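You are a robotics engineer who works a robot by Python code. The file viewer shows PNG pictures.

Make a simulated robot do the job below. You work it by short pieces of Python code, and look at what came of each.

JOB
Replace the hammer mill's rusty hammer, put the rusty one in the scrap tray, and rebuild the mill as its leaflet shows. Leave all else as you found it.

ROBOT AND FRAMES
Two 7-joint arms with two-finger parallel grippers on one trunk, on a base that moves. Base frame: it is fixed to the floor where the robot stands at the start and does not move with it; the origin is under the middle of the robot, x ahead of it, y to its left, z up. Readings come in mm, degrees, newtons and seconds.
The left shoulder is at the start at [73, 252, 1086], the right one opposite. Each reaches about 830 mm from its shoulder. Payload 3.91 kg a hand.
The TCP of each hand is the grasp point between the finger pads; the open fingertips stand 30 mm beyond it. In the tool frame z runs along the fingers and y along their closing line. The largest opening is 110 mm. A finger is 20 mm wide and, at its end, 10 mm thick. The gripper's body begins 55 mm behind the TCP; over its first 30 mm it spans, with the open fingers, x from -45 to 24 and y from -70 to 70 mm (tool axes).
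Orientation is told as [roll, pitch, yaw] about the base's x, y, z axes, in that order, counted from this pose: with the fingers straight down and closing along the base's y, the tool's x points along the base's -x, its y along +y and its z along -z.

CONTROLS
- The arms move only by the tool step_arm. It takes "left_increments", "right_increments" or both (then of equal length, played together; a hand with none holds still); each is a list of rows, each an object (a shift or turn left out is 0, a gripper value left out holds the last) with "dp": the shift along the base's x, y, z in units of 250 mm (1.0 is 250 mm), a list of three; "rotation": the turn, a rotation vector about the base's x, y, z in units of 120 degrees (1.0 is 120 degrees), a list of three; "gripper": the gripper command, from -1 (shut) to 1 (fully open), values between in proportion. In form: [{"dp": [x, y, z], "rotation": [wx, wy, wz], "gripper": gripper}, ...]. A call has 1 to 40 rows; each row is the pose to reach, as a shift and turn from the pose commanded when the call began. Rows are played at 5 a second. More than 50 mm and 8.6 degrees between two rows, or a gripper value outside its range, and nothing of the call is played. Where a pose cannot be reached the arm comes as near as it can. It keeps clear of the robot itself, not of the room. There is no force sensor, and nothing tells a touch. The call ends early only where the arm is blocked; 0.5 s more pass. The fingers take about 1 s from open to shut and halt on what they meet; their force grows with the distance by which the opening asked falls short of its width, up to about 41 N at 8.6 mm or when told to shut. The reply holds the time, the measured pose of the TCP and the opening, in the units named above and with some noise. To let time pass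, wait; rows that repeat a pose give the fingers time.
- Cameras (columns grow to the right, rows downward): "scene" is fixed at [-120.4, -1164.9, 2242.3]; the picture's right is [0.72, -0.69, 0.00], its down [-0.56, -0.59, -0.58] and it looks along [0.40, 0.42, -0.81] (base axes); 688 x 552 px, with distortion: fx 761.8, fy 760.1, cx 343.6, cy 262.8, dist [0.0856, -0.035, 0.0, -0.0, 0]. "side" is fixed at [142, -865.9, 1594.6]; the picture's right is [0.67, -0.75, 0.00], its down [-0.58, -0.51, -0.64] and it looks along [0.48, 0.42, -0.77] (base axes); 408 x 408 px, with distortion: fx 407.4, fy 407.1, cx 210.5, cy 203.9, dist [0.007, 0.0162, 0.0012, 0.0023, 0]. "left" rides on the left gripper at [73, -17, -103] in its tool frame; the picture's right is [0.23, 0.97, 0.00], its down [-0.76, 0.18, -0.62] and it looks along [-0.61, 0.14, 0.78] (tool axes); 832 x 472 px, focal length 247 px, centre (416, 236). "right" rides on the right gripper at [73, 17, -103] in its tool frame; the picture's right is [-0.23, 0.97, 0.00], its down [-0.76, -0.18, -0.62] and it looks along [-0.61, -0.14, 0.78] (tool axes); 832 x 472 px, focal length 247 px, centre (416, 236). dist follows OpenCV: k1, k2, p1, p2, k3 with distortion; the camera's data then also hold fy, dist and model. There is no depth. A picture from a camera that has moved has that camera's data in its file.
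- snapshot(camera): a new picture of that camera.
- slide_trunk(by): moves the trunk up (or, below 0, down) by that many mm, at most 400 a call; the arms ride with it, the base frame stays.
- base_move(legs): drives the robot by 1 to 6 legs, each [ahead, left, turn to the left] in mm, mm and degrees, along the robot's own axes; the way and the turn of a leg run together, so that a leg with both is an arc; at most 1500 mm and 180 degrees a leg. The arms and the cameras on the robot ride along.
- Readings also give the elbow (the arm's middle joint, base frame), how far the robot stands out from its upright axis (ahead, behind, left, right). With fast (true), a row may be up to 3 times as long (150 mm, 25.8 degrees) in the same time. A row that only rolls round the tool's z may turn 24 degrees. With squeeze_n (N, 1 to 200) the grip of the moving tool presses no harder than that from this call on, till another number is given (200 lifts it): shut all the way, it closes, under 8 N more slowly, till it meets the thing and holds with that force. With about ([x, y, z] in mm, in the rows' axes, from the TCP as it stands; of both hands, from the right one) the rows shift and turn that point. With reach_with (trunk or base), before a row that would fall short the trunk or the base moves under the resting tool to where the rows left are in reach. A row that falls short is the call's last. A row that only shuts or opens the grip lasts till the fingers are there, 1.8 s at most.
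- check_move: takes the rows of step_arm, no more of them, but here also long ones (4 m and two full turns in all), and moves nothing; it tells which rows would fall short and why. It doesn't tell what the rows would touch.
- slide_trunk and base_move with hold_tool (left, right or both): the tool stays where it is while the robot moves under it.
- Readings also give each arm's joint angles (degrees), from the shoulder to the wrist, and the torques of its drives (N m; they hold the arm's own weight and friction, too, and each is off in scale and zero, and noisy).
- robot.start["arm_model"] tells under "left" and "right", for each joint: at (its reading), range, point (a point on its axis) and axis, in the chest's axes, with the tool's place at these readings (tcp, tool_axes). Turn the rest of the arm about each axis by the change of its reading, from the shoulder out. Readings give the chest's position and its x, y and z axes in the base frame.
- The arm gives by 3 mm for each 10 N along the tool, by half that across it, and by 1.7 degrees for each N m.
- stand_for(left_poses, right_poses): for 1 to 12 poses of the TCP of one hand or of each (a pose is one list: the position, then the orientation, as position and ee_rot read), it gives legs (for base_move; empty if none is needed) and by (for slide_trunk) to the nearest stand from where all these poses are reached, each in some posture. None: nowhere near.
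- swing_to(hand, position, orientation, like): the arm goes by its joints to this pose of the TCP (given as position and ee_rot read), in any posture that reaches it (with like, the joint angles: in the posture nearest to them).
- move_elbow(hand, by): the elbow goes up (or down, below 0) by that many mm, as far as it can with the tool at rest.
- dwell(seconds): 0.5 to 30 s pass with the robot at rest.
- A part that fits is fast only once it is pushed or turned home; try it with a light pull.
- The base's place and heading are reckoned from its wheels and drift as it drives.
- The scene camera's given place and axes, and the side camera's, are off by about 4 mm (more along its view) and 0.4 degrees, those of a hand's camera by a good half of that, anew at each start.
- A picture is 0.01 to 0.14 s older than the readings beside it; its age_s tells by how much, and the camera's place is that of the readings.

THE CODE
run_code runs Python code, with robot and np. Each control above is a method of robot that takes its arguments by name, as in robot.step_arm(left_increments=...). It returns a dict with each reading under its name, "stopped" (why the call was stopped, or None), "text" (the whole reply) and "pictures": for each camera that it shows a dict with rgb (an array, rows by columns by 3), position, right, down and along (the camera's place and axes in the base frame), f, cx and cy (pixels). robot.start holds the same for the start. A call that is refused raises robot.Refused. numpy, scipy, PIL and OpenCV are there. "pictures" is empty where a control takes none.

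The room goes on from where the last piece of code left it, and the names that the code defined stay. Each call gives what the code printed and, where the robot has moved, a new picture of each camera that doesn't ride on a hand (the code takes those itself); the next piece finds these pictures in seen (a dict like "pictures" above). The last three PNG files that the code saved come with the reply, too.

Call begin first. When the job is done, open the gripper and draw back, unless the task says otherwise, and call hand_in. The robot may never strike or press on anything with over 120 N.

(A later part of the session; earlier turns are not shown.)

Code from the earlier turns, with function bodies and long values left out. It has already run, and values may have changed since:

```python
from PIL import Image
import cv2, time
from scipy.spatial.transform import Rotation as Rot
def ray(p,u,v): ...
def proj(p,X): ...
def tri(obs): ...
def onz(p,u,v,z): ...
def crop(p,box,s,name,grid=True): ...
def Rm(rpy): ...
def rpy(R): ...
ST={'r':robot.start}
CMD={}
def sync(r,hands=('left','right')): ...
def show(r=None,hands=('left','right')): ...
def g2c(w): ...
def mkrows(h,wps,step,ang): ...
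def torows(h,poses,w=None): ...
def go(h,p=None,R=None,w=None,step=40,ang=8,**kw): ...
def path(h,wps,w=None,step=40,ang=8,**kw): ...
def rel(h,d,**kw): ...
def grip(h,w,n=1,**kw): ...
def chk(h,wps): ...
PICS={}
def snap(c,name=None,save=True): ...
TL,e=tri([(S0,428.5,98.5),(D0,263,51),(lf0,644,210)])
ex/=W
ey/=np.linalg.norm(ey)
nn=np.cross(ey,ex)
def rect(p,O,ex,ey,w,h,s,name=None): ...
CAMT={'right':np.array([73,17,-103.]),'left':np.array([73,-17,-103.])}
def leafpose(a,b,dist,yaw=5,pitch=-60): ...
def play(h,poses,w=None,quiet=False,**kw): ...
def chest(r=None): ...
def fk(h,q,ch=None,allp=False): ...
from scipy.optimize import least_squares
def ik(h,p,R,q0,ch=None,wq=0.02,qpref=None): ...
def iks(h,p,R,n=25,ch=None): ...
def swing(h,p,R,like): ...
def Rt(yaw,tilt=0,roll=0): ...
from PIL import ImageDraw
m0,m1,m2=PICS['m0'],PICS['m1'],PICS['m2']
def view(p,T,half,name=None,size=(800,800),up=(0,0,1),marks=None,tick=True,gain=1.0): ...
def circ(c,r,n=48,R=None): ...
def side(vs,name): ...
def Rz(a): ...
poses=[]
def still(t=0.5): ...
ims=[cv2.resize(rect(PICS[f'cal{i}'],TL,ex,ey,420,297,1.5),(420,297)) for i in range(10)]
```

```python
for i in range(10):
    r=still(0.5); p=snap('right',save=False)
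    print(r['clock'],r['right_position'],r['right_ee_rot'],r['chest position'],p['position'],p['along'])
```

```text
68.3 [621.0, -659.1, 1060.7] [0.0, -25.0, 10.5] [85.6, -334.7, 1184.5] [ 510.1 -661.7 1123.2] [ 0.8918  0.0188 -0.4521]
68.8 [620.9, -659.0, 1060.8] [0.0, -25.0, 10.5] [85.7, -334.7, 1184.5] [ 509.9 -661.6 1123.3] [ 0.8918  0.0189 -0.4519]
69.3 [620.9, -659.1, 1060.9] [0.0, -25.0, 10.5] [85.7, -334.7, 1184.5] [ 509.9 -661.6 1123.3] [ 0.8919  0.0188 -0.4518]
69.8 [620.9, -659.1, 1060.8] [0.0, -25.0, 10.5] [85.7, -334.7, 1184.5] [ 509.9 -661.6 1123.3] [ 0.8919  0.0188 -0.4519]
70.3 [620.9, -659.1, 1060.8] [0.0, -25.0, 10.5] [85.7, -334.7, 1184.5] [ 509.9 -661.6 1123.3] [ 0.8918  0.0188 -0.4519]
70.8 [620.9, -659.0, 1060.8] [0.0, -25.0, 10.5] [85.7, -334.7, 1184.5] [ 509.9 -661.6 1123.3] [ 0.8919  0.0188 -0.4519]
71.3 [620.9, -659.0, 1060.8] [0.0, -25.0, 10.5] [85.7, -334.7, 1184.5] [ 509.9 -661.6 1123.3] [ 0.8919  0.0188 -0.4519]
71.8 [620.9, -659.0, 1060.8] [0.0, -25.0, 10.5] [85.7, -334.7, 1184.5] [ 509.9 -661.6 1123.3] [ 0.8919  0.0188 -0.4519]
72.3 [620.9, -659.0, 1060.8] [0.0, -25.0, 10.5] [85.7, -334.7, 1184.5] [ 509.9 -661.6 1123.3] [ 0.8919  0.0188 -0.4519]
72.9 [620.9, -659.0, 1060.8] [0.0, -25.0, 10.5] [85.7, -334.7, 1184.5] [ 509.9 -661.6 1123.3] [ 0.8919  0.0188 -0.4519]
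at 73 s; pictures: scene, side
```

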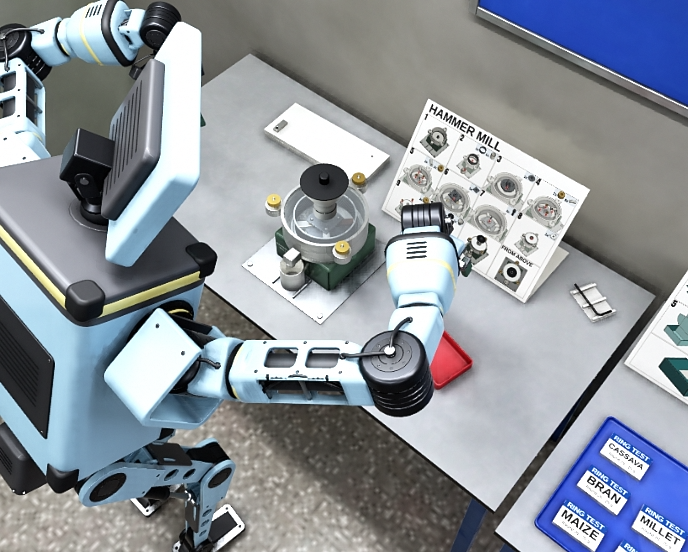

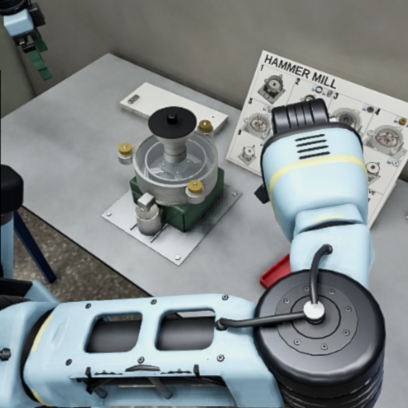

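```python
def gray(im): return cv2.cvtColor(im,cv2.COLOR_RGB2GRAY).astype(np.float32)
def track(names,ref_names,s=2.0):
    G={n:gray(rect(PICS[n],TL,ex,ey,420,297,s)) for n in set(names)|set(ref_names)}
    obs=[]; pts=[]; hw=int(12*s); sr=int(9*s)
    for rn in ref_names:
        g=cv2.GaussianBlur(G[rn],(0,0),1.2)
        C=cv2.goodFeaturesToTrack(g,200,0.03,int(16*s),blockSize=15)[:,0].astype(int)
        for x,y in C:
            if x<hw+sr or y<hw+sr or x>=g.shape[1]-hw-sr or y>=g.shape[0]-hw-sr: continue
            t=g[y-hw:y+hw+1,x-hw:x+hw+1]
            if (t<45).mean()>0.2 or t.mean()<110: continue
            o=[]
            for n in names:
                w=cv2.GaussianBlur(G[n],(0,0),1.2)[y-hw-sr:y+hw+sr+1,x-hw-sr:x+hw+sr+1]
                M=cv2.matchTemplate(w,t,cv2.TM_CCOEFF_NORMED); j,i=np.unravel_index(M.argmax(),M.shape)
                if M.max()>0.9 and 0<i<M.shape[1]-1 and 0<j<M.shape[0]-1:
                    dx=.5*(M[j,i-1]-M[j,i+1])/(M[j,i-1]-2*M[j,i]+M[j,i+1]); dy=.5*(M[j-1,i]-M[j+1,i])/(M[j-1,i]-2*M[j,i]+M[j+1,i])
                    P=TL+ex*(x+i-sr+dx)/s+ey*(y+j-sr+dy)/s
                    o.append((n,proj(PICS[n],P)[0]))
            if len(o)>=4:
                for n,uv in o: obs.append((len(pts),n,uv))
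                pts.append((x/s,y/s))
    return np.array(pts),obs
names=[f'cal{i}' for i in range(10)]+['lf1','lf2','lf3','lf4','lf7','lf8']
pts,obs=track(names,['cal0','cal4']); print(len(pts),len(obs),{n:sum(o[1]==n for o in obs) for n in names})
def camM(p): return np.stack([p['right'],p['down'],p['along']],1)
def orth(M):
    U,_,Vt=np.linalg.svd(M); return U@Vt
CN={'right':orth(np.array([[-0.2265,0.974,0],[-0.7617,-0.1771,-0.6231],[-0.6069,-0.1411,0.7822]]).T),'left':orth(np.array([[0.2265,0.974,0],[-0.7617,0.1771,-0.6231],[-0.6069,0.1411,0.7822]]).T)}
def campose(p,x,mode,h='right'):
    dR=Rot.from_rotvec(np.radians(x[3:6])).as_matrix()
    if mode=='cam':
        M=orth(camM(p)); Rt_=M@CN[h].T
        return np.array(p['position'])+Rt_@x[:3], Rt_@dR@CN[h]
    return p['tcp']+p['R']@(CAMT[h]+x[:3]), p['R']@dR@CN[h]
def ba(mode,names,h='right',useF=False):
    ob=[o for o in obs if o[1] in names]
    I=np.array([o[0] for o in ob]); N=np.array([names.index(o[1]) for o in ob]); UV=np.array([o[2] for o in ob])
    def f(x,ret=False):
        P=[campose(PICS[n],x,mode,h) for n in names]
        O=np.array([a for a,b in P])[N]; M=np.array([b for a,b in P])[N]
        F=247.3*(1+(x[9]/100 if useF else 0))
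        d=np.einsum('nij,nj->ni',M,np.c_[(UV-[416+(x[10] if useF else 0),236+(x[11] if useF else 0)])/F,np.ones(len(UV))])
        n2=nn+ex*x[7]/100+ey*x[8]/100; o2=TL+ex*210+ey*150+nn*x[6]
        X=O+d*(((o2-O)@n2)/(d@n2))[:,None]
        Q=np.c_[X@ex,X@ey]; cnt=np.bincount(I,minlength=len(pts)).clip(1)
        mu=np.c_[np.bincount(I,Q[:,0],len(pts)),np.bincount(I,Q[:,1],len(pts))]/cnt[:,None]
        r=Q-mu[I]
        return r if ret else np.r_[r.ravel(),x*0.01]
    s=least_squares(f,np.zeros(12),loss='soft_l1',f_scale=0.5); r=f(s.x,True)
    print(mode,s.x.round(2),'rms',np.sqrt((r**2).mean()).round(3))
    print({n:r[N==i].mean(0).round(1).tolist() for i,n in enumerate(names)})
    return s.x
for mode in('cam','tcp'):
    ba(mode,names[:10]); ba(mode,names); ba(mode,names,useF=True)
```

```text
179 1680 {'cal0': 163, 'cal1': 104, 'cal2': 113, 'cal3': 132, 'cal4': 157, 'cal5': 144, 'cal6': 124, 'cal7': 89, 'cal8': 83, 'cal9': 96, 'lf1': 28, 'lf2': 35, 'lf3': 96, 'lf4': 122, 'lf7': 67, 'lf8': 127}
cam [-1.18  3.62  2.23  0.44 -0.13  0.07 -5.89  0.3   1.23  0.    0.    0.  ] rms 0.819
{'cal0': [0.2, -0.2], 'cal1': [-0.4, -0.8], 'cal2': [0.1, -1.2], 'cal3': [-0.6, 0.8], 'cal4': [1.2, -0.5], 'cal5': [-0.0, 0.1], 'cal6': [-0.5, 1.0], 'cal7': [-0.0, 0.4], 'cal8': [-0.5, 1.5], 'cal9': [0.1, -0.6]}
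cam [-0.49  2.64  1.23  0.27 -0.19 -0.09 -6.09 -0.02  1.39  0.    0.    0.  ] rms 0.758
{'cal0': [0.4, -0.1], 'cal1': [-0.1, -0.7], 'cal2': [0.2, -1.3], 'cal3': [-0.6, 0.8], 'cal4': [1.2, -0.4], 'cal5': [0.0, -0.0], 'cal6': [-0.6, 0.9], 'cal7': [0.1, 0.7], 'cal8': [-0.5, 1.7], 'cal9': [-0.0, -1.3], 'lf1': [-1.3, 0.1], 'lf2': [-0.1, 0.1], 'lf3': [-0.3, -0.3], 'lf4': [-0.3, -0.1], 'lf7': [-0.2, 0.1], 'lf8': [0.3, 0.2]}
cam [ 0.15  2.38  0.56  0.33 -0.28 -0.05 -6.25 -0.06  1.29  0.48 -0.67  0.63] rms 0.746
{'cal0': [0.4, -0.2], 'cal1': [-0.1, -0.8], 'cal2': [0.2, -1.3], 'cal3': [-0.6, 0.8], 'cal4': [1.2, -0.4], 'cal5': [-0.0, 0.1], 'cal6': [-0.6, 0.9], 'cal7': [0.1, 0.6], 'cal8': [-0.6, 1.7], 'cal9': [-0.1, -1.2], 'lf1': [-1.3, 0.1], 'lf2': [-0.0, 0.1], 'lf3': [-0.2, -0.3], 'lf4': [-0.2, -0.1], 'lf7': [-0.3, 0.2], 'lf8': [0.4, 0.2]}
tcp [-0.6   1.79  5.41  0.09 -0.15 -0.21 -8.62 -0.03  1.14  0.    0.    0.  ] rms 0.756
{'cal0': [0.5, -0.5], 'cal1': [0.9, 0.5], 'cal2': [0.0, 0.4], 'cal3': [-1.7, 0.7], 'cal4': [0.1, -0.8], 'cal5': [0.5, -0.1], 'cal6': [-0.5, -0.3], 'cal7': [-0.3, -0.3], 'cal8': [-0.0, 0.7], 'cal9': [0.5, 0.2]}
tcp [-0.11  2.34  4.69  0.16 -0.16 -0.16 -9.32  0.11  0.95  0.    0.    0.  ] rms 0.733
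{'cal0': [0.5, -0.4], 'cal1': [0.9, 0.7], 'cal2': [-0.0, 0.5], 'cal3': [-1.7, 0.7], 'cal4': [0.1, -0.9], 'cal5': [0.4, -0.1], 'cal6': [-0.6, -0.3], 'cal7': [-0.3, -0.2], 'cal8': [0.1, 0.6], 'cal9': [0.5, -0.2], 'lf1': [-0.8, -1.5], 'lf2': [0.9, 0.3], 'lf3': [0.2, -0.5], 'lf4': [0.1, 0.1], 'lf7': [0.2, 0.0], 'lf8': [-0.2, 0.6]}
tcp [ 1.17  2.63  3.22  0.22 -0.38 -0.18 -9.57  0.03  0.94  0.98  0.04  1.14] rms 0.72
{'cal0': [0.6, -0.5], 'cal1': [0.9, 0.6], 'cal2': [0.0, 0.5], 'cal3': [-1.6, 0.7], 'cal4': [0.1, -0.9], 'cal5': [0.4, -0.1], 'cal6': [-0.5, -0.4], 'cal7': [-0.2, -0.2], 'cal8': [0.2, 0.6], 'cal9': [0.3, -0.1], 'lf1': [-0.9, -1.5], 'lf2': [0.9, 0.3], 'lf3': [0.1, -0.5], 'lf4': [0.0, 0.2], 'lf7': [0.1, 0.0], 'lf8': [-0.3, 0.7]}
at 73 s; pictures: none, as the robot has not moved
```

```python
for i,(p,R) in enumerate(poses): PICS[f'cal{i}']['cmd']=(p+np.array([25,0,-15]),R)
def toolpose(p,mode):
    h=p['hand']
    Rc=orth(camM(p))@CN[h].T; pc=np.array(p['position'])-Rc@CAMT[h]
    if mode=='cam': return pc,Rc
    if mode=='tcp': return p['tcp'],p['R']
    if mode=='cmd': return p['cmd']
    if mode=='avg': return (pc+p['tcp'])/2,orth(Rc+p['R'])
    if mode=='avg3': return (pc+p['tcp']+p['cmd'][0])/3,orth(Rc+p['R']+p['cmd'][1])
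def campose(p,x,mode,h='right'):
    dR=Rot.from_rotvec(np.radians(x[3:6])).as_matrix(); t,R=toolpose(p,mode)
    return t+R@(CAMT[h]+x[:3]), R@dR@CN[h]
for mode in('avg','cmd','avg3'): ba(mode,names[:10])
ba('avg',names)
for i in range(10):
    p=PICS[f'cal{i}']; c=p['cmd']
    print(i,'cam-cmd',(toolpose(p,'cam')[0]-c[0]).round(1),np.degrees(Rot.from_matrix(toolpose(p,'cam')[1]@c[1].T).as_rotvec()).round(2),'tcp-cmd',(p['tcp']-c[0]).round(1),np.degrees(Rot.from_matrix(p['R']@c[1].T).as_rotvec()).round(2))
```

```text
avg [-0.88  2.76  3.91  0.27 -0.16 -0.07 -7.23  0.12  1.12  0.    0.    0.  ] rms 0.67
{'cal0': [0.3, -0.4], 'cal1': [0.2, -0.1], 'cal2': [0.0, -0.4], 'cal3': [-1.1, 0.8], 'cal4': [0.7, -0.6], 'cal5': [0.2, 0.0], 'cal6': [-0.5, 0.3], 'cal7': [-0.1, 0.0], 'cal8': [-0.2, 1.0], 'cal9': [0.3, -0.2]}
cmd [ 0.57  1.01  1.06  0.12 -0.43 -0.62 -5.09  0.33  1.12  0.    0.    0.  ] rms 0.717
{'cal0': [0.0, 1.2], 'cal1': [-0.9, -0.3], 'cal2': [0.3, -1.3], 'cal3': [-0.2, 0.6], 'cal4': [0.1, 0.3], 'cal5': [0.6, -0.5], 'cal6': [-0.5, -0.6], 'cal7': [-0.1, 0.1], 'cal8': [0.5, -0.6], 'cal9': [0.1, 0.5]}
avg3 [-0.59  2.21  2.93  0.23 -0.22 -0.27 -6.36  0.17  1.2   0.    0.    0.  ] rms 0.546
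{'cal0': [0.2, 0.1], 'cal1': [-0.2, -0.2], 'cal2': [0.1, -0.7], 'cal3': [-0.8, 0.8], 'cal4': [0.5, -0.3], 'cal5': [0.4, -0.1], 'cal6': [-0.5, 0.0], 'cal7': [-0.1, -0.0], 'cal8': [0.0, 0.4], 'cal9': [0.2, 0.0]}
avg [-0.31  2.64  2.9   0.24 -0.17 -0.11 -7.67  0.06  1.15  0.    0.    0.  ] rms 0.618
{'cal0': [0.4, -0.3], 'cal1': [0.3, 0.0], 'cal2': [0.0, -0.3], 'cal3': [-1.2, 0.8], 'cal4': [0.7, -0.6], 'cal5': [0.2, -0.0], 'cal6': [-0.6, 0.3], 'cal7': [-0.1, 0.2], 'cal8': [-0.2, 1.1], 'cal9': [0.3, -0.8], 'lf1': [-1.1, -0.7], 'lf2': [0.4, 0.2], 'lf3': [-0.1, -0.4], 'lf4': [-0.1, -0.0], 'lf7': [0.0, 0.0], 'lf8': [0.1, 0.4]}
0 cam-cmd [-1.2 -0.   1.9] [-0.17 -0.11  0.17] tcp-cmd [-1.3  1.2  2.5] [-0.25 -0.05  0.09]
1 cam-cmd [1.4 1.7 0.3] [-0.31  0.07 -0.14] tcp-cmd [ 0.9  1.6 -0.9] [-0.27  0.13  0.04]
2 cam-cmd [0.2 0.9 1. ] [-0.21  0.18  0.35] tcp-cmd [-1.4  2.6 -0.7] [-0.23  0.16  0.3 ]
3 cam-cmd [-0.1  1.6  0.2] [-0.16 -0.04  0.2 ] tcp-cmd [-1.4  3.6  0.6] [-0.14  0.    0.3 ]
4 cam-cmd [ 1.9  0.6 -0.5] [-0.07  0.14  0.33] tcp-cmd [0.4 2.5 0.3] [-0.03  0.14  0.33]
5 cam-cmd [ 0.1  1.5 -0.4] [-0.05 -0.11  0.22] tcp-cmd [-0.3  1.5 -0.7] [ 0.05 -0.09  0.3 ]
6 cam-cmd [-0.6  1.7 -0.4] [-0.41 -0.07  0.21] tcp-cmd [0.  1.7 1. ] [-0.36 -0.06  0.25]
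7 cam-cmd [-0.2  0.7 -1. ] [-0.36 -0.14  0.36] tcp-cmd [-0.5  1.4 -0.2] [-0.29 -0.12  0.41]
8 cam-cmd [-0.5  2.1 -2.5] [-0.14  0.2   0.1 ] tcp-cmd [-1.8  2.9 -0.5] [-0.05  0.16  0.27]
9 cam-cmd [0.5 1.6 1.5] [-0.04 -0.34  0.22] tcp-cmd [0.1 2.2 1.5] [-0.12 -0.3   0.15]
at 73 s; pictures: none, as the robot has not moved
```

```python
XC={'right':np.array([-0.5,2.3,3.0,0.23,-0.2,-0.18]),'left':np.zeros(6)}
def snap(c,name=None,save=True,free=True):
    r=robot.snapshot(camera=c); p=r['pictures'][c]
    if c in('left','right'):
        r=ST['r']
        p['tcp']=np.array(r[c+'_position']); p['R']=Rm(r[c+'_ee_rot']); p['hand']=c; p['w']=r[c+'_width']; p['cmd']=(CMD[c][0].copy(),CMD[c][1].copy())
        p['raw']={k:np.array(p[k]) for k in('position','right','down','along')}; p['free']=free
        fix(p)
    if name: PICS[name]=p
    if save: Image.fromarray(p['rgb']).save((name or c)+'.png')
    return p
def fix(p):
    h=p['hand']
    if 'raw' not in p: p['raw']={k:np.array(p[k]) for k in('position','right','down','along')}
    Rc=orth(camM(p['raw']))@CN[h].T; pc=p['raw']['position']-Rc@CAMT[h]
    t=(pc+p['tcp'])/2; R=orth(Rc+p['R'])
    p['t']=t; p['Rt']=R; x=XC[h]
    M=R@Rot.from_rotvec(np.radians(x[3:6])).as_matrix()@CN[h]
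    p['position']=t+R@(CAMT[h]+x[:3]); p['right'],p['down'],p['along']=M.T
    return p
def T2W(p,X): return p['t']+np.atleast_2d(X)@p['Rt'].T
def W2T(p,X): return (np.atleast_2d(X)-p['t'])@p['Rt']
def seg(a,b,n=20): return np.linspace(np.array(a,float),np.array(b,float),n)
def fingerviews(p,name,half=22):
    vs=[]
    for sg in(1,-1):
        y=sg*p['w']/2
        mk=[T2W(p,seg([x,y,-5],[x,y,30],15)) for x in(-10,10)]+[T2W(p,seg([-10,y,30],[10,y,30],9)),T2W(p,seg([10,y,30],[10,y+sg*10,30],5))]
        vs.append(view(p,T2W(p,[0,y,20])[0],half,size=(600,600),up=-p['Rt'][:,2],marks=mk,gain=1.8))
    side(vs,name); return vs
for n in PICS: fix(PICS[n])
vs=fingerviews(PICS['cal0'],'a.png')
grip('right',40); p=snap('right','f40',False); fingerviews(p,'b.png')
grip('right',6); p=snap('right','f6',False); fingerviews(p,'c.png');
```

```text
right [620.9, -659.0, 1060.8] [0.0, -25.0, 10.5] w 39.6 err [0.9 1.  0.8] [ 0.  -0.   0.5] q [142, 56, -119, 102, 90, -62, 35]
right [620.9, -659.0, 1060.8] [0.0, -25.0, 10.5] w 5.5 err [0.9 1.  0.8] [ 0.  -0.   0.5] q [142, 56, -119, 102, 90, -62, 35]
at 75 s; pictures: scene, side, a.png, b.png, c.png
```

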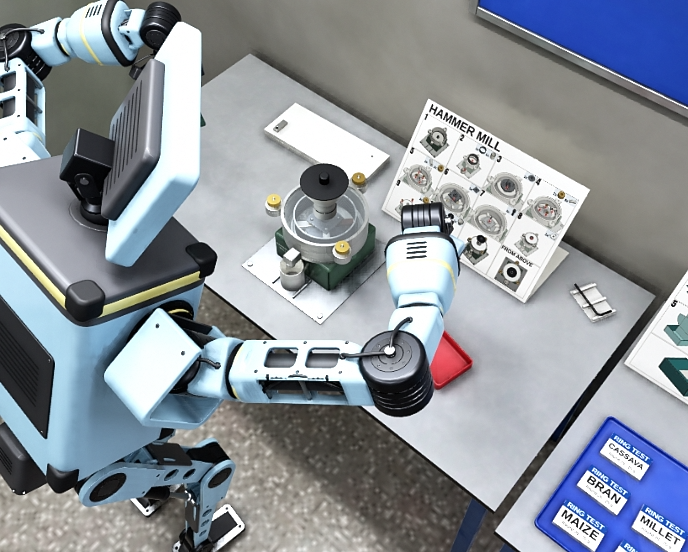

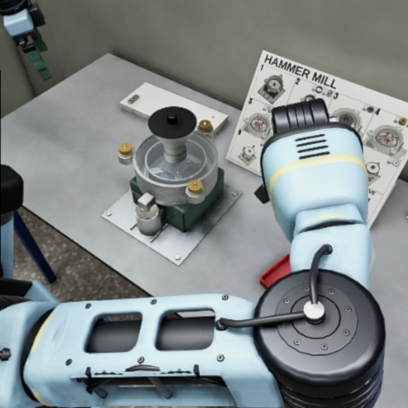

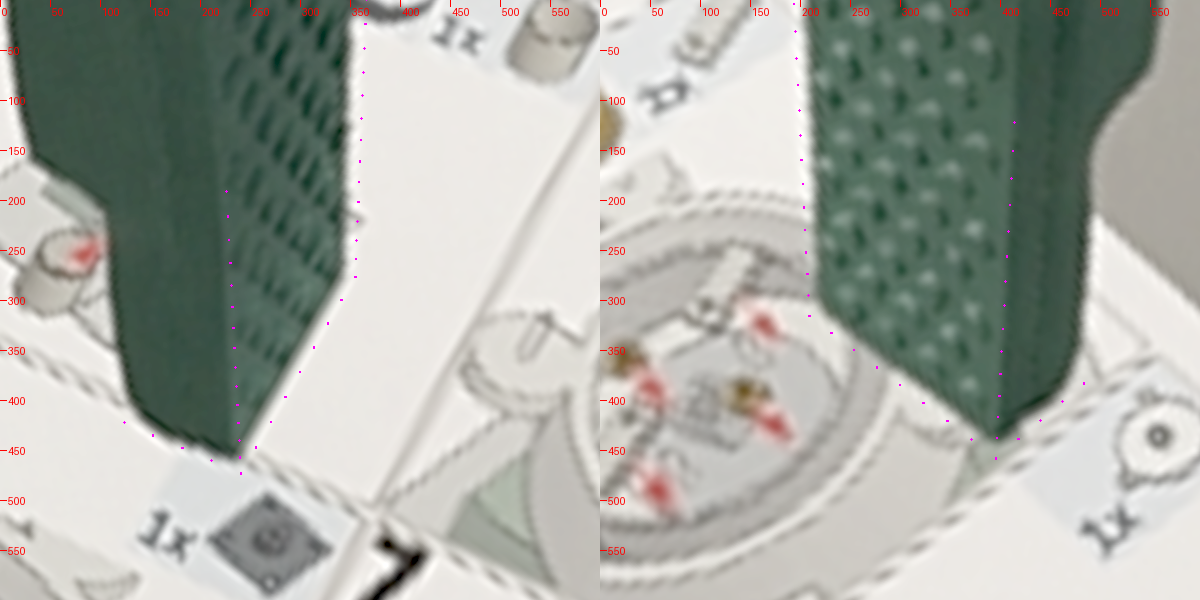

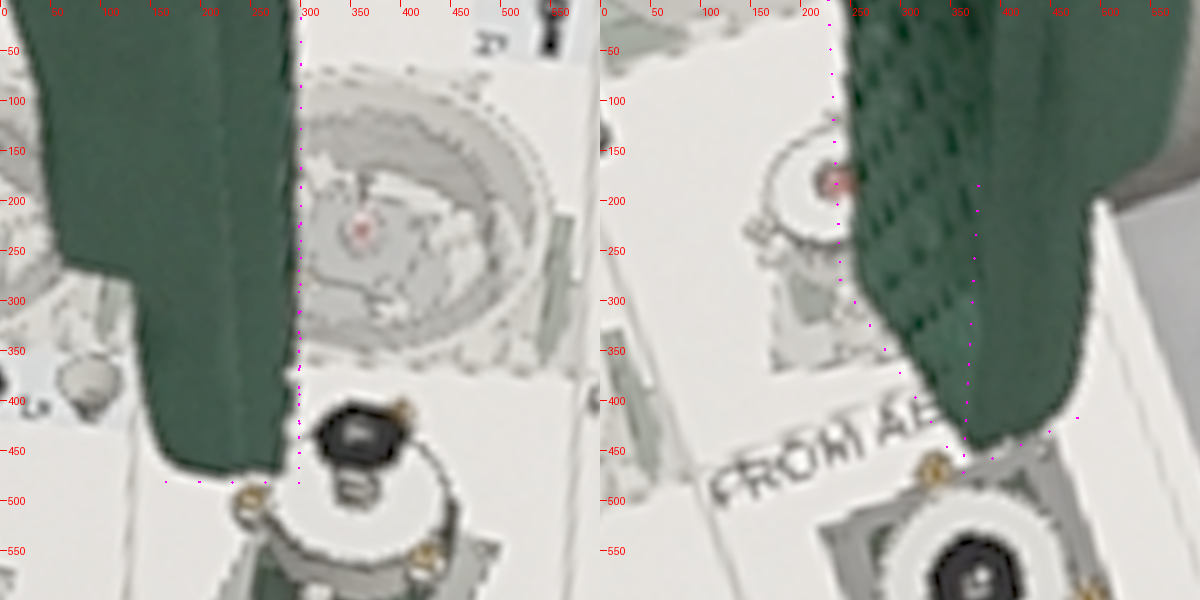

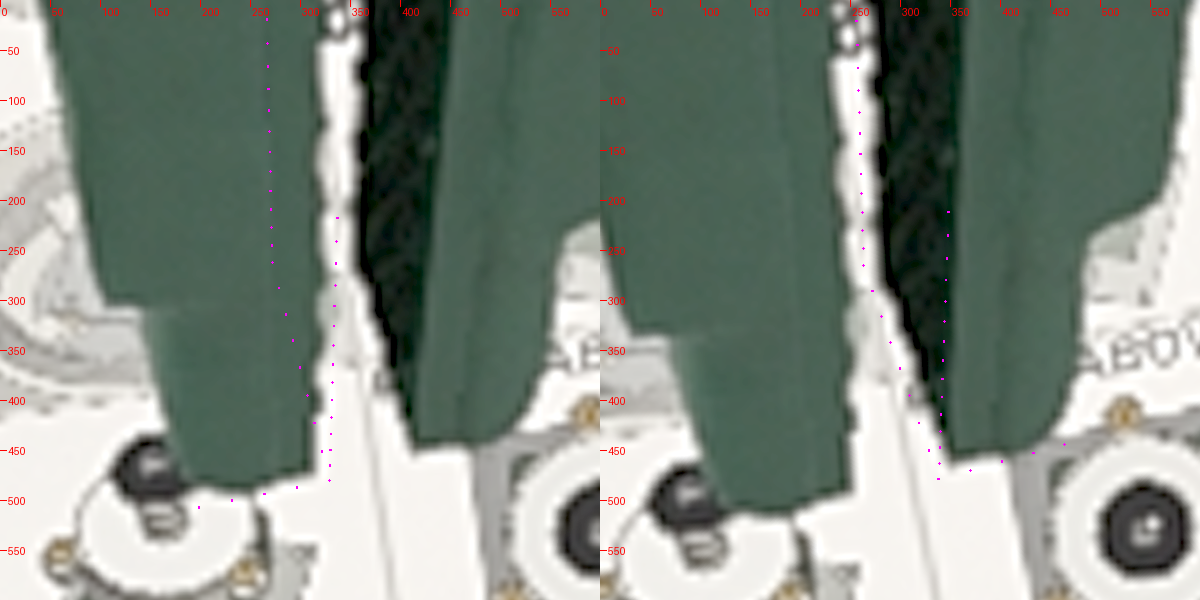

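```python
MC=np.array([602.2,-354.4])
path('right',[([580,-540,1130],Rt(30,10)),([602,-354,1130],Rt(30,0))],w=110); still()
a=snap('right','l0',False)
go('right',None,Rt(120,0),ang=12); still()
b=snap('right','l1',False)
go('right',None,Rt(210,0),ang=12); still()
c=snap('right','l2',False)
vs=[view(p,[602,-354,1045],65,size=(450,450),gain=1.8) for p in(a,b,c)]; side(vs,'a.png')
```

```text
right [600.5, -351.6, 1131.5] [0.0, 0.2, 30.3] w 110.0 err [-1.5  2.4  1.5] [-0.1  0.2  0.3] q [138, 6, -107, 66, 119, -89, 26]
right [602.2, -352.3, 1129.3] [0.2, -0.2, 120.6] w 110.0 err [ 0.2  1.7 -0.7] [0.1 0.3 0.6] q [134, 7, -98, 66, 111, -94, -62]
right [602.8, -352.5, 1130.9] [-0.1, 0.1, -149.7] w 110.0 err [0.8 1.5 0.9] [ 0.1 -0.   0.3] q [129, 7, -91, 66, 104, -98, -150]
at 82 s; pictures: scene, side, a.png
```

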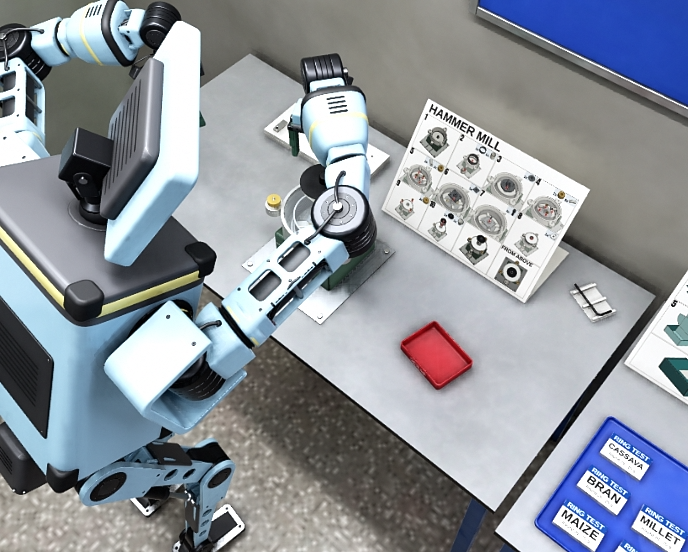

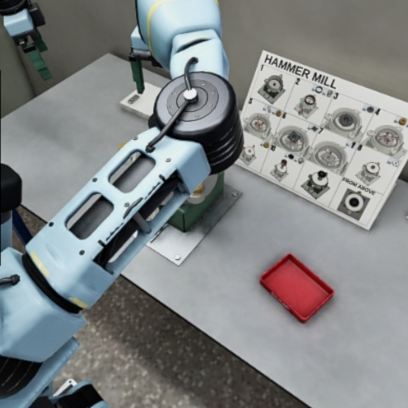

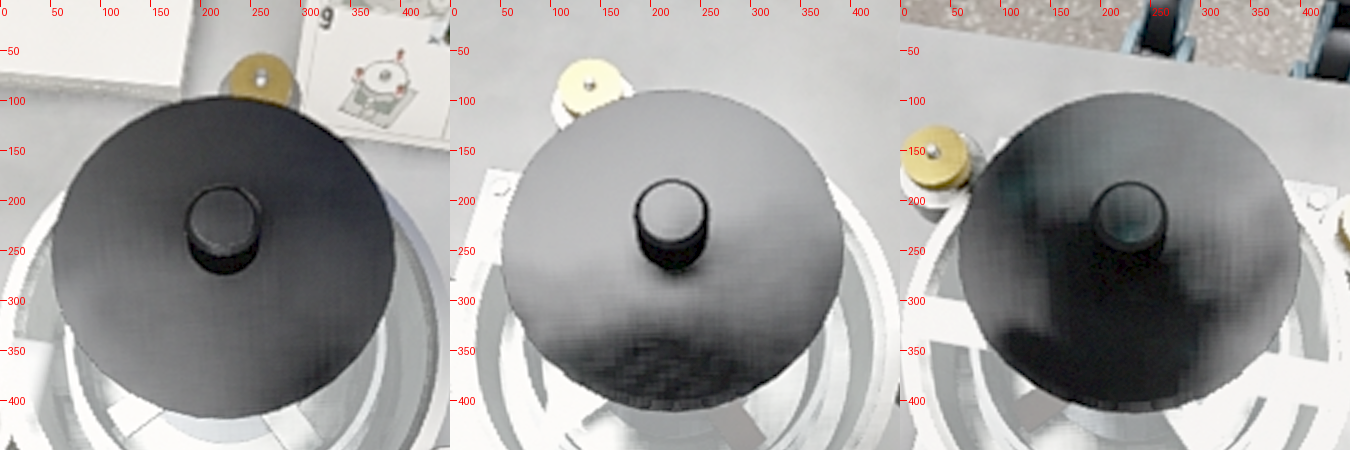

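```python
from scipy.ndimage import map_coordinates
def edges(p,P,Tn,k=3.,pol=0,chan=None,minG=6):
    # P points, Tn: outward 3D normals -> observed edge uv, image normals, weight
    uv=proj(p,P); tang=proj(p,P+0.5*Tn[1])-uv; tang/=np.linalg.norm(tang,axis=1)[:,None]
    n=np.c_[-tang[:,1],tang[:,0]]; out=proj(p,P+0.5*Tn[0])-uv; n*=np.sign((n*out).sum(1))[:,None]
    ts=np.arange(-k-.5,k+.51,.25); im=p['rgb'].astype(float)
    chans=[im[...,i] for i in range(3)] if chan is None else [im@np.array(chan,float)]
    G=0; Gs=0
    for ch in chans:
        prof=0
        for o in(-1,0,1):
            S=uv[:,None,:]+n[:,None,:]*ts[None,:,None]+o*tang[:,None,:]
            prof=prof+map_coordinates(ch,[S[...,1],S[...,0]],order=1,mode='nearest')/3
        g=prof[:,4:]-prof[:,:-4]; G=G+g*g/len(chans); Gs=Gs+g
    G=np.sqrt(G)
    if pol: G=G*(np.sign(Gs)==pol)
    tt=ts[2:-2]; j=G.argmax(1); gm=G.max(1)
    Wt=np.clip(G-0.6*gm[:,None],0,None)*(np.abs(tt[None]-tt[j][:,None])<=1.01)
    t=(Wt*tt).sum(1)/Wt.sum(1).clip(1e-9)
    ok=(gm>minG)&(j>0)&(j<len(tt)-1)&(uv[:,0]>2)&(uv[:,0]<829)&(uv[:,1]>2)&(uv[:,1]<469)
    return uv+n*t[:,None],n,ok
def occl(p,P):
    if 'hand' not in p: return np.zeros(len(P),bool)
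    o=W2T(p,p['position'])[0]; Q=W2T(p,P); w=p['w']/2; bad=np.zeros(len(P),bool)
    boxes=[((-11.5,w-1,-55),(11.5,w+12,31)),((-11.5,-w-12,-55),(11.5,-w+1,31)),((-11.5,w-1,-55),(11.5,w+20,8)),((-11.5,-w-20,-55),(11.5,-w+1,8)),((-50,-80,-100),(26,80,-53))]
    d=Q-o
    for lo,hi in boxes:
        t1=(np.array(lo)-o)/d; t2=(np.array(hi)-o)/d
        tn=np.minimum(t1,t2).max(1); tf=np.maximum(t1,t2).min(1); bad|=(tn<tf)&(tn<1)&(tf>0)
    return bad
def cmodel(c,r,p=None,a0=-180,a1=180,n=72,R=None):
    # angles relative to the direction away from the camera (0 = far side)
    base=0
    if p is not None: d=np.array(c)-p['position']; base=np.arctan2(d[1],d[0])
    t=base+np.radians(np.linspace(a0,a1,n,endpoint=False)+(a1-a0)/n/2); N=np.c_[np.cos(t),np.sin(t),0*t]; T=np.c_[-np.sin(t),np.cos(t),0*t]
    if R is not None: N=N@R.T; T=T@R.T
    return np.array(c,float)+r*N,(N,T)
def fit(model,x0,ks=(4,2.5,1.5),prior=None,verbose=True):
    # model(x)-> list of (p,P,(N,T),opts)
    x=np.array(x0,float)
    for k in ks:
        ms=model(x); ob=[]
        for p,P,Tn,o in ms:
            uv,n,ok=edges(p,P,Tn,k,**o); ob.append((uv,n,ok&~occl(p,P)))
        def f(x,sep=False):
            r=[((proj(p,P)-uv)*n).sum(1)[ok] for (p,P,Tn,o),(uv,n,ok) in zip(model(x),ob)]
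            if sep: return r
            return np.concatenate(r+[(x-np.array(x0))*(np.array(prior) if prior is not None else 1e-3)])
        x=least_squares(f,x,loss='cauchy',f_scale=0.4).x
    if verbose: print(x.round(2),[(len(r),round(float(np.median(np.abs(r))),2) if len(r) else None) for r in f(x,True)])
    return x
L=[PICS[n] for n in('l0','l1','l2')]
x=fit(lambda x:[(p,*cmodel(x[:3],x[3],p,-110,110),dict(pol=1)) for p in L+[PICS['m2']]],[602,-354,1038,52],ks=(6,4,2,1.5))
for p in L: fit(lambda y:[(p,*cmodel([y[0],y[1],x[2]],y[2],p,-130,130),dict(pol=1))],[x[0],x[1],x[3]])
print(tri([(vs[0],222,219),(vs[1],221,211),(vs[2],229,215)]))
V0=view(m0,[602,-354,975],75,marks=[circ(x[:3],x[3]),circ([x[0],x[1],935],27),circ([x[0],x[1],960],27)],size=(700,700)); V1=view(m1,[602,-354,975],75,marks=[circ(x[:3],x[3]),circ([x[0],x[1],935],27),circ([x[0],x[1],960],27)],size=(700,700)); side([V0,V1],'a.png')
```

```text
[ 600.82 -352.93 1032.87   52.23] [(71, 0.69), (71, 0.21), (70, 0.19), (72, 0.17)]
[ 601.29 -353.6    52.25] [(72, 0.14)]
[ 600.67 -352.72   52.25] [(72, 0.16)]
[ 600.87 -352.87   52.15] [(68, 0.13)]
(array([ 600.9, -353.1, 1051.5]), [[-1.1, -0.1], [1.2, 1.4], [0.2, -1.4]])
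at 82 s; pictures: a.png
```

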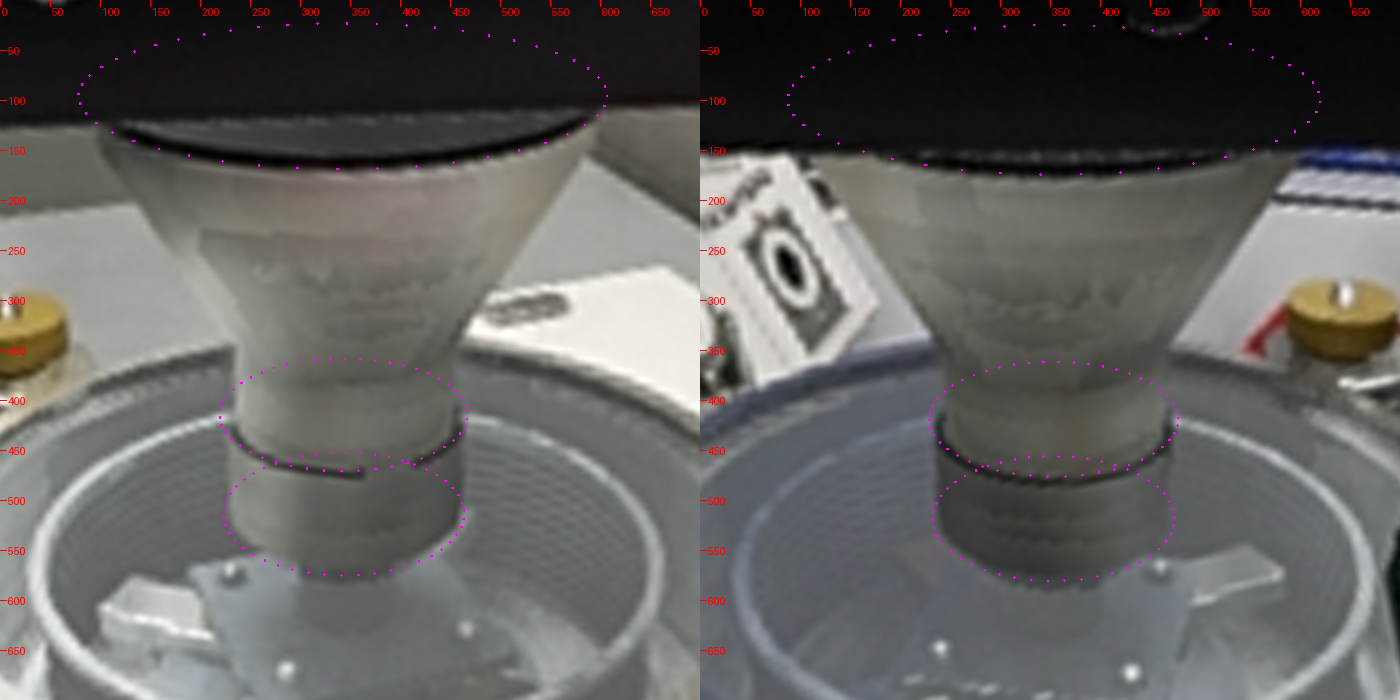

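```python
LID=x.copy()
go('right',None,Rt(60,0),ang=20)
go('right',[520,-680,1130],Rt(30,0))
path('left',[([540,-150,1130],Rt(-30,0)),([601,-353,1125],Rt(-30,0))]); still()
snap('left','ll0',False)
for i,yaw in enumerate((-120,-210)):
    go('left',None,Rt(yaw,0),ang=15); still(); snap('left',f'll{i+1}',False)
go('left',None,Rt(-60,0),ang=20)
go('left',[580,-330,1115],Rt(-60,20)); still(); snap('left','ll3',False)
go('left',[600,-340,1115],Rt(40,0),ang=12); still(); snap('left','ll4',False)
go('left',[580,-300,1115],Rt(-60,0),ang=12); still(); snap('left','ll5',False)
go('left',[560,-100,1120],Rt(-30,0))
grip('left',6); still(); snap('left','lf6',False)
grip('left',40); snap('left','lf40',False)
grip('left',110);snap('left','lf110',False)
fingerviews(PICS['lf6'],'a.png'); fingerviews(PICS['lf110'],'b.png');
```

```text
right [602.2, -352.4, 1130.1] [-0.1, -0.1, 60.1] w 110.0 err [0.2 1.6 0.1] [ 0.  -0.1  0.1] q [138, 6, -105, 66, 118, -90, -4]
right [518.2, -677.2, 1128.9] [0.1, -0.3, 30.4] w 110.0 err [-1.8  2.8 -1.1] [ 0.2 -0.2  0.4] q [151, 58, -115, 102, 111, -94, 10]
left [600.4, -353.8, 1125.2] [0.1, 0.0, -29.7] w 110.0 err [-0.6 -0.8  0.2] [ 0.1 -0.   0.3] q [125, 1, -86, 61, 99, -100, 31]
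left [601.8, -353.8, 1125.2] [0.3, 0.0, -120.1] w 110.0 err [ 0.8 -0.8  0.2] [-0.2 -0.3 -0.1] q [124, 2, -83, 61, 97, -102, -59]
left [603.5, -351.2, 1125.3] [0.3, 0.1, 150.0] w 110.0 err [2.5 1.8 0.3] [-0.3  0.1 -0. ] q [123, 1, -81, 60, 95, -103, -149]
left [602.4, -353.6, 1125.6] [0.3, 0.2, -59.9] w 110.0 err [ 1.4 -0.6  0.6] [ 0.3 -0.2  0.1] q [124, 1, -84, 61, 98, -101, 1]
left [581.5, -329.0, 1115.6] [0.2, -19.9, -59.7] w 110.0 err [1.5 1.  0.6] [ 0.2 -0.1  0.4] q [120, 20, -80, 89, 93, -83, 12]
Traceback (most recent call last):
  File "code25", line 11, in <module>
    go('left',[600,-340,1115],Rt(40,0),ang=12); still(); snap('left','ll4',False)
    ~~^^^^^^^^^^^^^^^^^^^^^^^^^^^^^^^^^^^^^^^^
  File "code4", line 54, in go
    def go(h,p=None,R=None,w=None,step=40,ang=8,**kw): return play(h,mkrows(h,[(p,R)],step,ang),w,**kw)
                                                              ~~~~^^^^^^^^^^^^^^^^^^^^^^^^^^^^^^^^^^^^^
  File "code10", line 10, in play
    r=robot.step_arm(**{h+'_increments':torows(h,ch,w)},**kw); ST['r']=r
Refused: row 1 steps farther than a row can; nothing moved
at 98 s; pictures: scene, side
```

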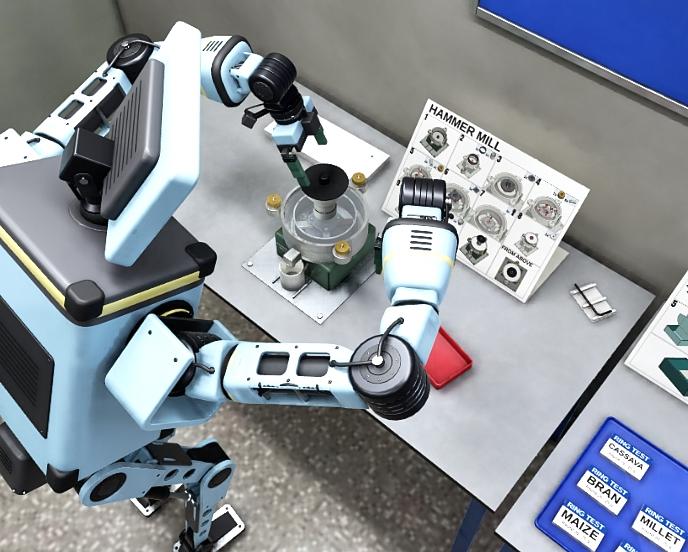

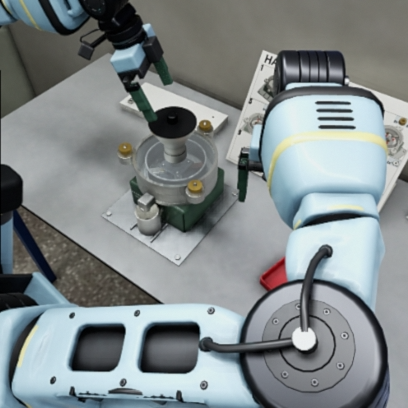

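```python
go('left',[600,-340,1115],Rt(40,0)); still(); snap('left','ll4',False)
go('left',[580,-300,1115],Rt(-60,0)); still(); snap('left','ll5',False)
go('left',[560,-100,1120],Rt(-30,0))
grip('left',6); still(); snap('left','lf6',False)
grip('left',40); snap('left','lf40',False)
grip('left',110);snap('left','lf110',False)
LL=[PICS[f'll{i}'] for i in range(6)]
def mod(x):
    XC['left']=np.array(x[:6]); out=[]
    for p in LL:
        fix(p); out.append((p,*cmodel([x[6],x[7],LID[2]],LID[3],p,-120,120),dict(pol=1)))
    return out
x=fit(mod,[0,0,0,0,0,0,LID[0],LID[1]],ks=(6,4,2,1.5),prior=[.5,.5,.5,8,8,8,1,1]); mod(x)
for p in LL: fit(lambda y:[(p,*cmodel([y[0],y[1],LID[2]],y[2],p,-130,130),dict(pol=1))],[LID[0],LID[1],LID[3]])
fingerviews(fix(PICS['lf6']),'a.png'); fingerviews(fix(PICS['lf110']),'b.png');
```

```text
left [600.5, -337.6, 1116.3] [0.1, -0.1, 40.1] w 110.0 err [0.5 2.4 1.3] [ 0.1 -0.   0.1] q [125, 4, -86, 64, 99, -99, 102]
left [580.7, -298.4, 1114.7] [0.1, -0.2, -60.0] w 110.0 err [ 0.7  1.6 -0.3] [-0.1 -0.2  0. ] q [121, 13, -82, 77, 96, -102, 6]
left [559.3, -101.9, 1120.9] [0.4, -0.1, -29.8] w 110.0 err [-0.7 -1.9  0.9] [ 0.3 -0.3  0.2] q [121, 43, -81, 96, 98, -104, 24]
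left [559.3, -101.4, 1120.9] [0.4, -0.1, -29.8] w 6.3 err [-0.7 -1.4  0.9] [ 0.3 -0.3  0.2] q [121, 43, -81, 96, 98, -105, 24]
left [559.2, -101.1, 1119.3] [0.4, -0.1, -29.8] w 39.8 err [-0.8 -1.1 -0.7] [ 0.3 -0.3  0.2] q [121, 43, -81, 96, 98, -105, 24]
left [559.2, -101.1, 1119.3] [0.4, -0.1, -29.8] w 109.5 err [-0.8 -1.1 -0.7] [ 0.3 -0.3  0.2] q [121, 43, -81, 96, 98, -105, 24]
[-9.4000e-01 -1.0500e+00  1.3200e+00  3.0000e-02  2.0000e-02  1.0000e-02
  6.0080e+02 -3.5265e+02] [(72, 0.17), (70, 0.22), (67, 0.18), (72, 0.1), (72, 0.53), (53, 0.11)]
[ 600.99 -352.58   52.31] [(72, 0.09)]
[ 600.52 -352.76   52.19] [(70, 0.14)]
[ 600.96 -352.62   52.44] [(68, 0.13)]
[ 600.95 -352.64   52.16] [(72, 0.12)]
[ 600.54 -353.11   52.07] [(71, 0.13)]
[ 600.87 -352.64   52.13] [(55, 0.07)]
at 110 s; pictures: scene, side, a.png, b.png
```

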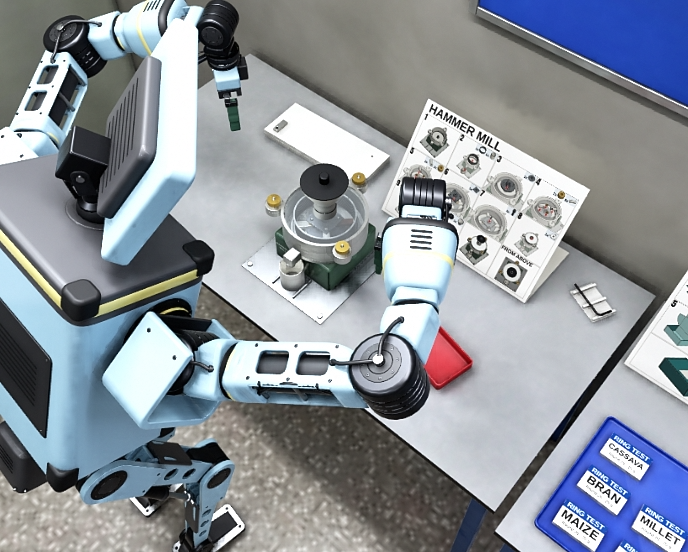

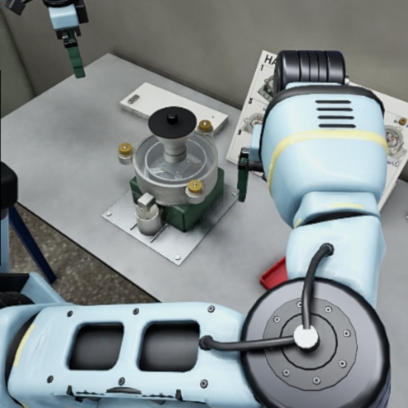

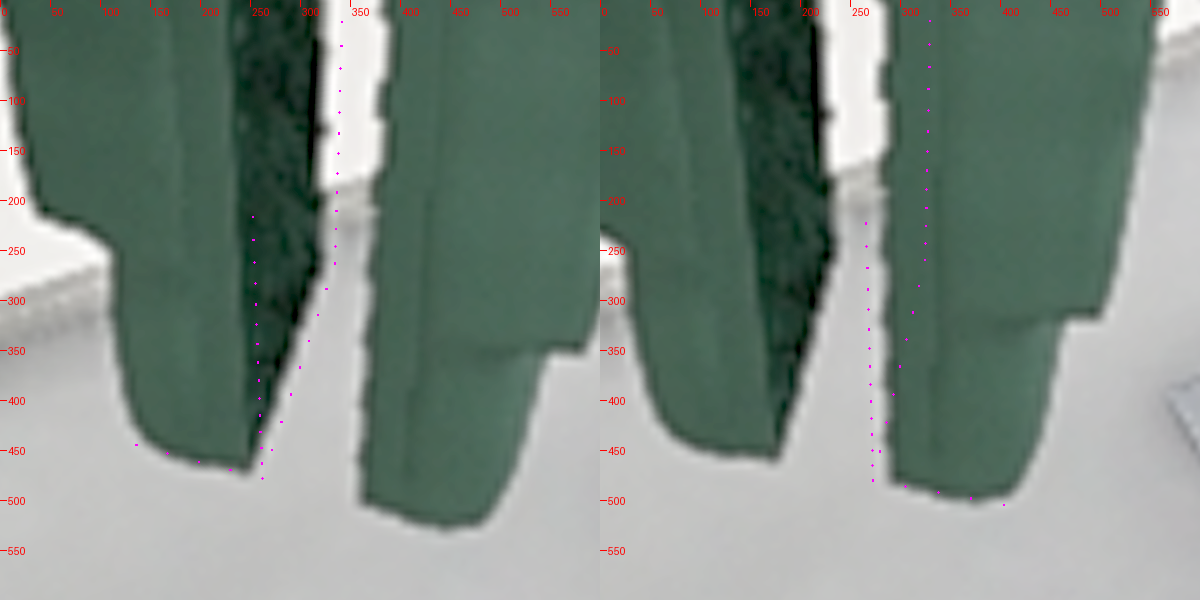

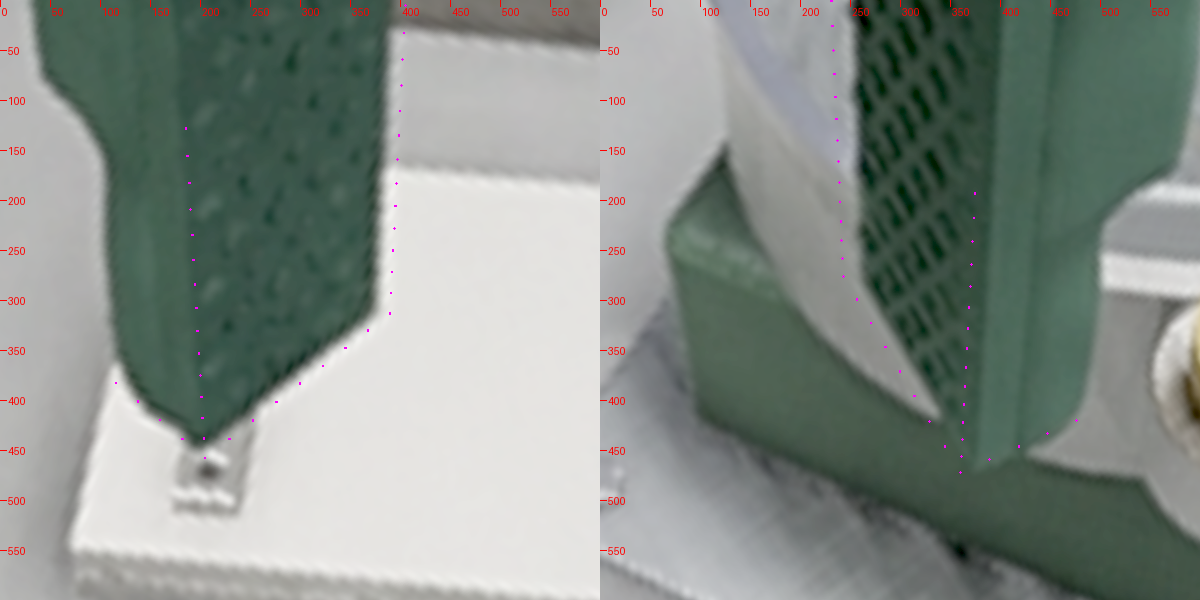

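```python
np.set_printoptions(suppress=True,linewidth=150)
go('left',[700,40,960],Rt(0,25)); still(); b0=snap('left','b0')
go('left',[700,-130,950],Rt(-10,25)); still(); b1=snap('left','b1')
go('left',[540,-80,960],Rt(-60,0)); still(); b2=snap('left','b2')
```

```text
left [698.4, 41.3, 960.2] [0.3, -25.1, 0.1] w 109.5 err [-1.6  1.3  0.2] [ 0.3 -0.1  0.2] q [102, 51, -84, 78, 72, -66, 31]
left [698.8, -130.6, 950.3] [0.4, -25.1, -9.6] w 109.5 err [-1.2 -0.6  0.3] [ 0.3 -0.2  0.6] q [103, 35, -86, 82, 67, -68, 41]
left [540.3, -79.7, 960.6] [0.5, -0.2, -59.9] w 109.5 err [0.3 0.3 0.6] [ 0.1 -0.5  0.1] q [109, 51, -90, 105, 87, -87, -5]
at 117 s; pictures: scene, side, b0.png, b1.png, b2.png
```

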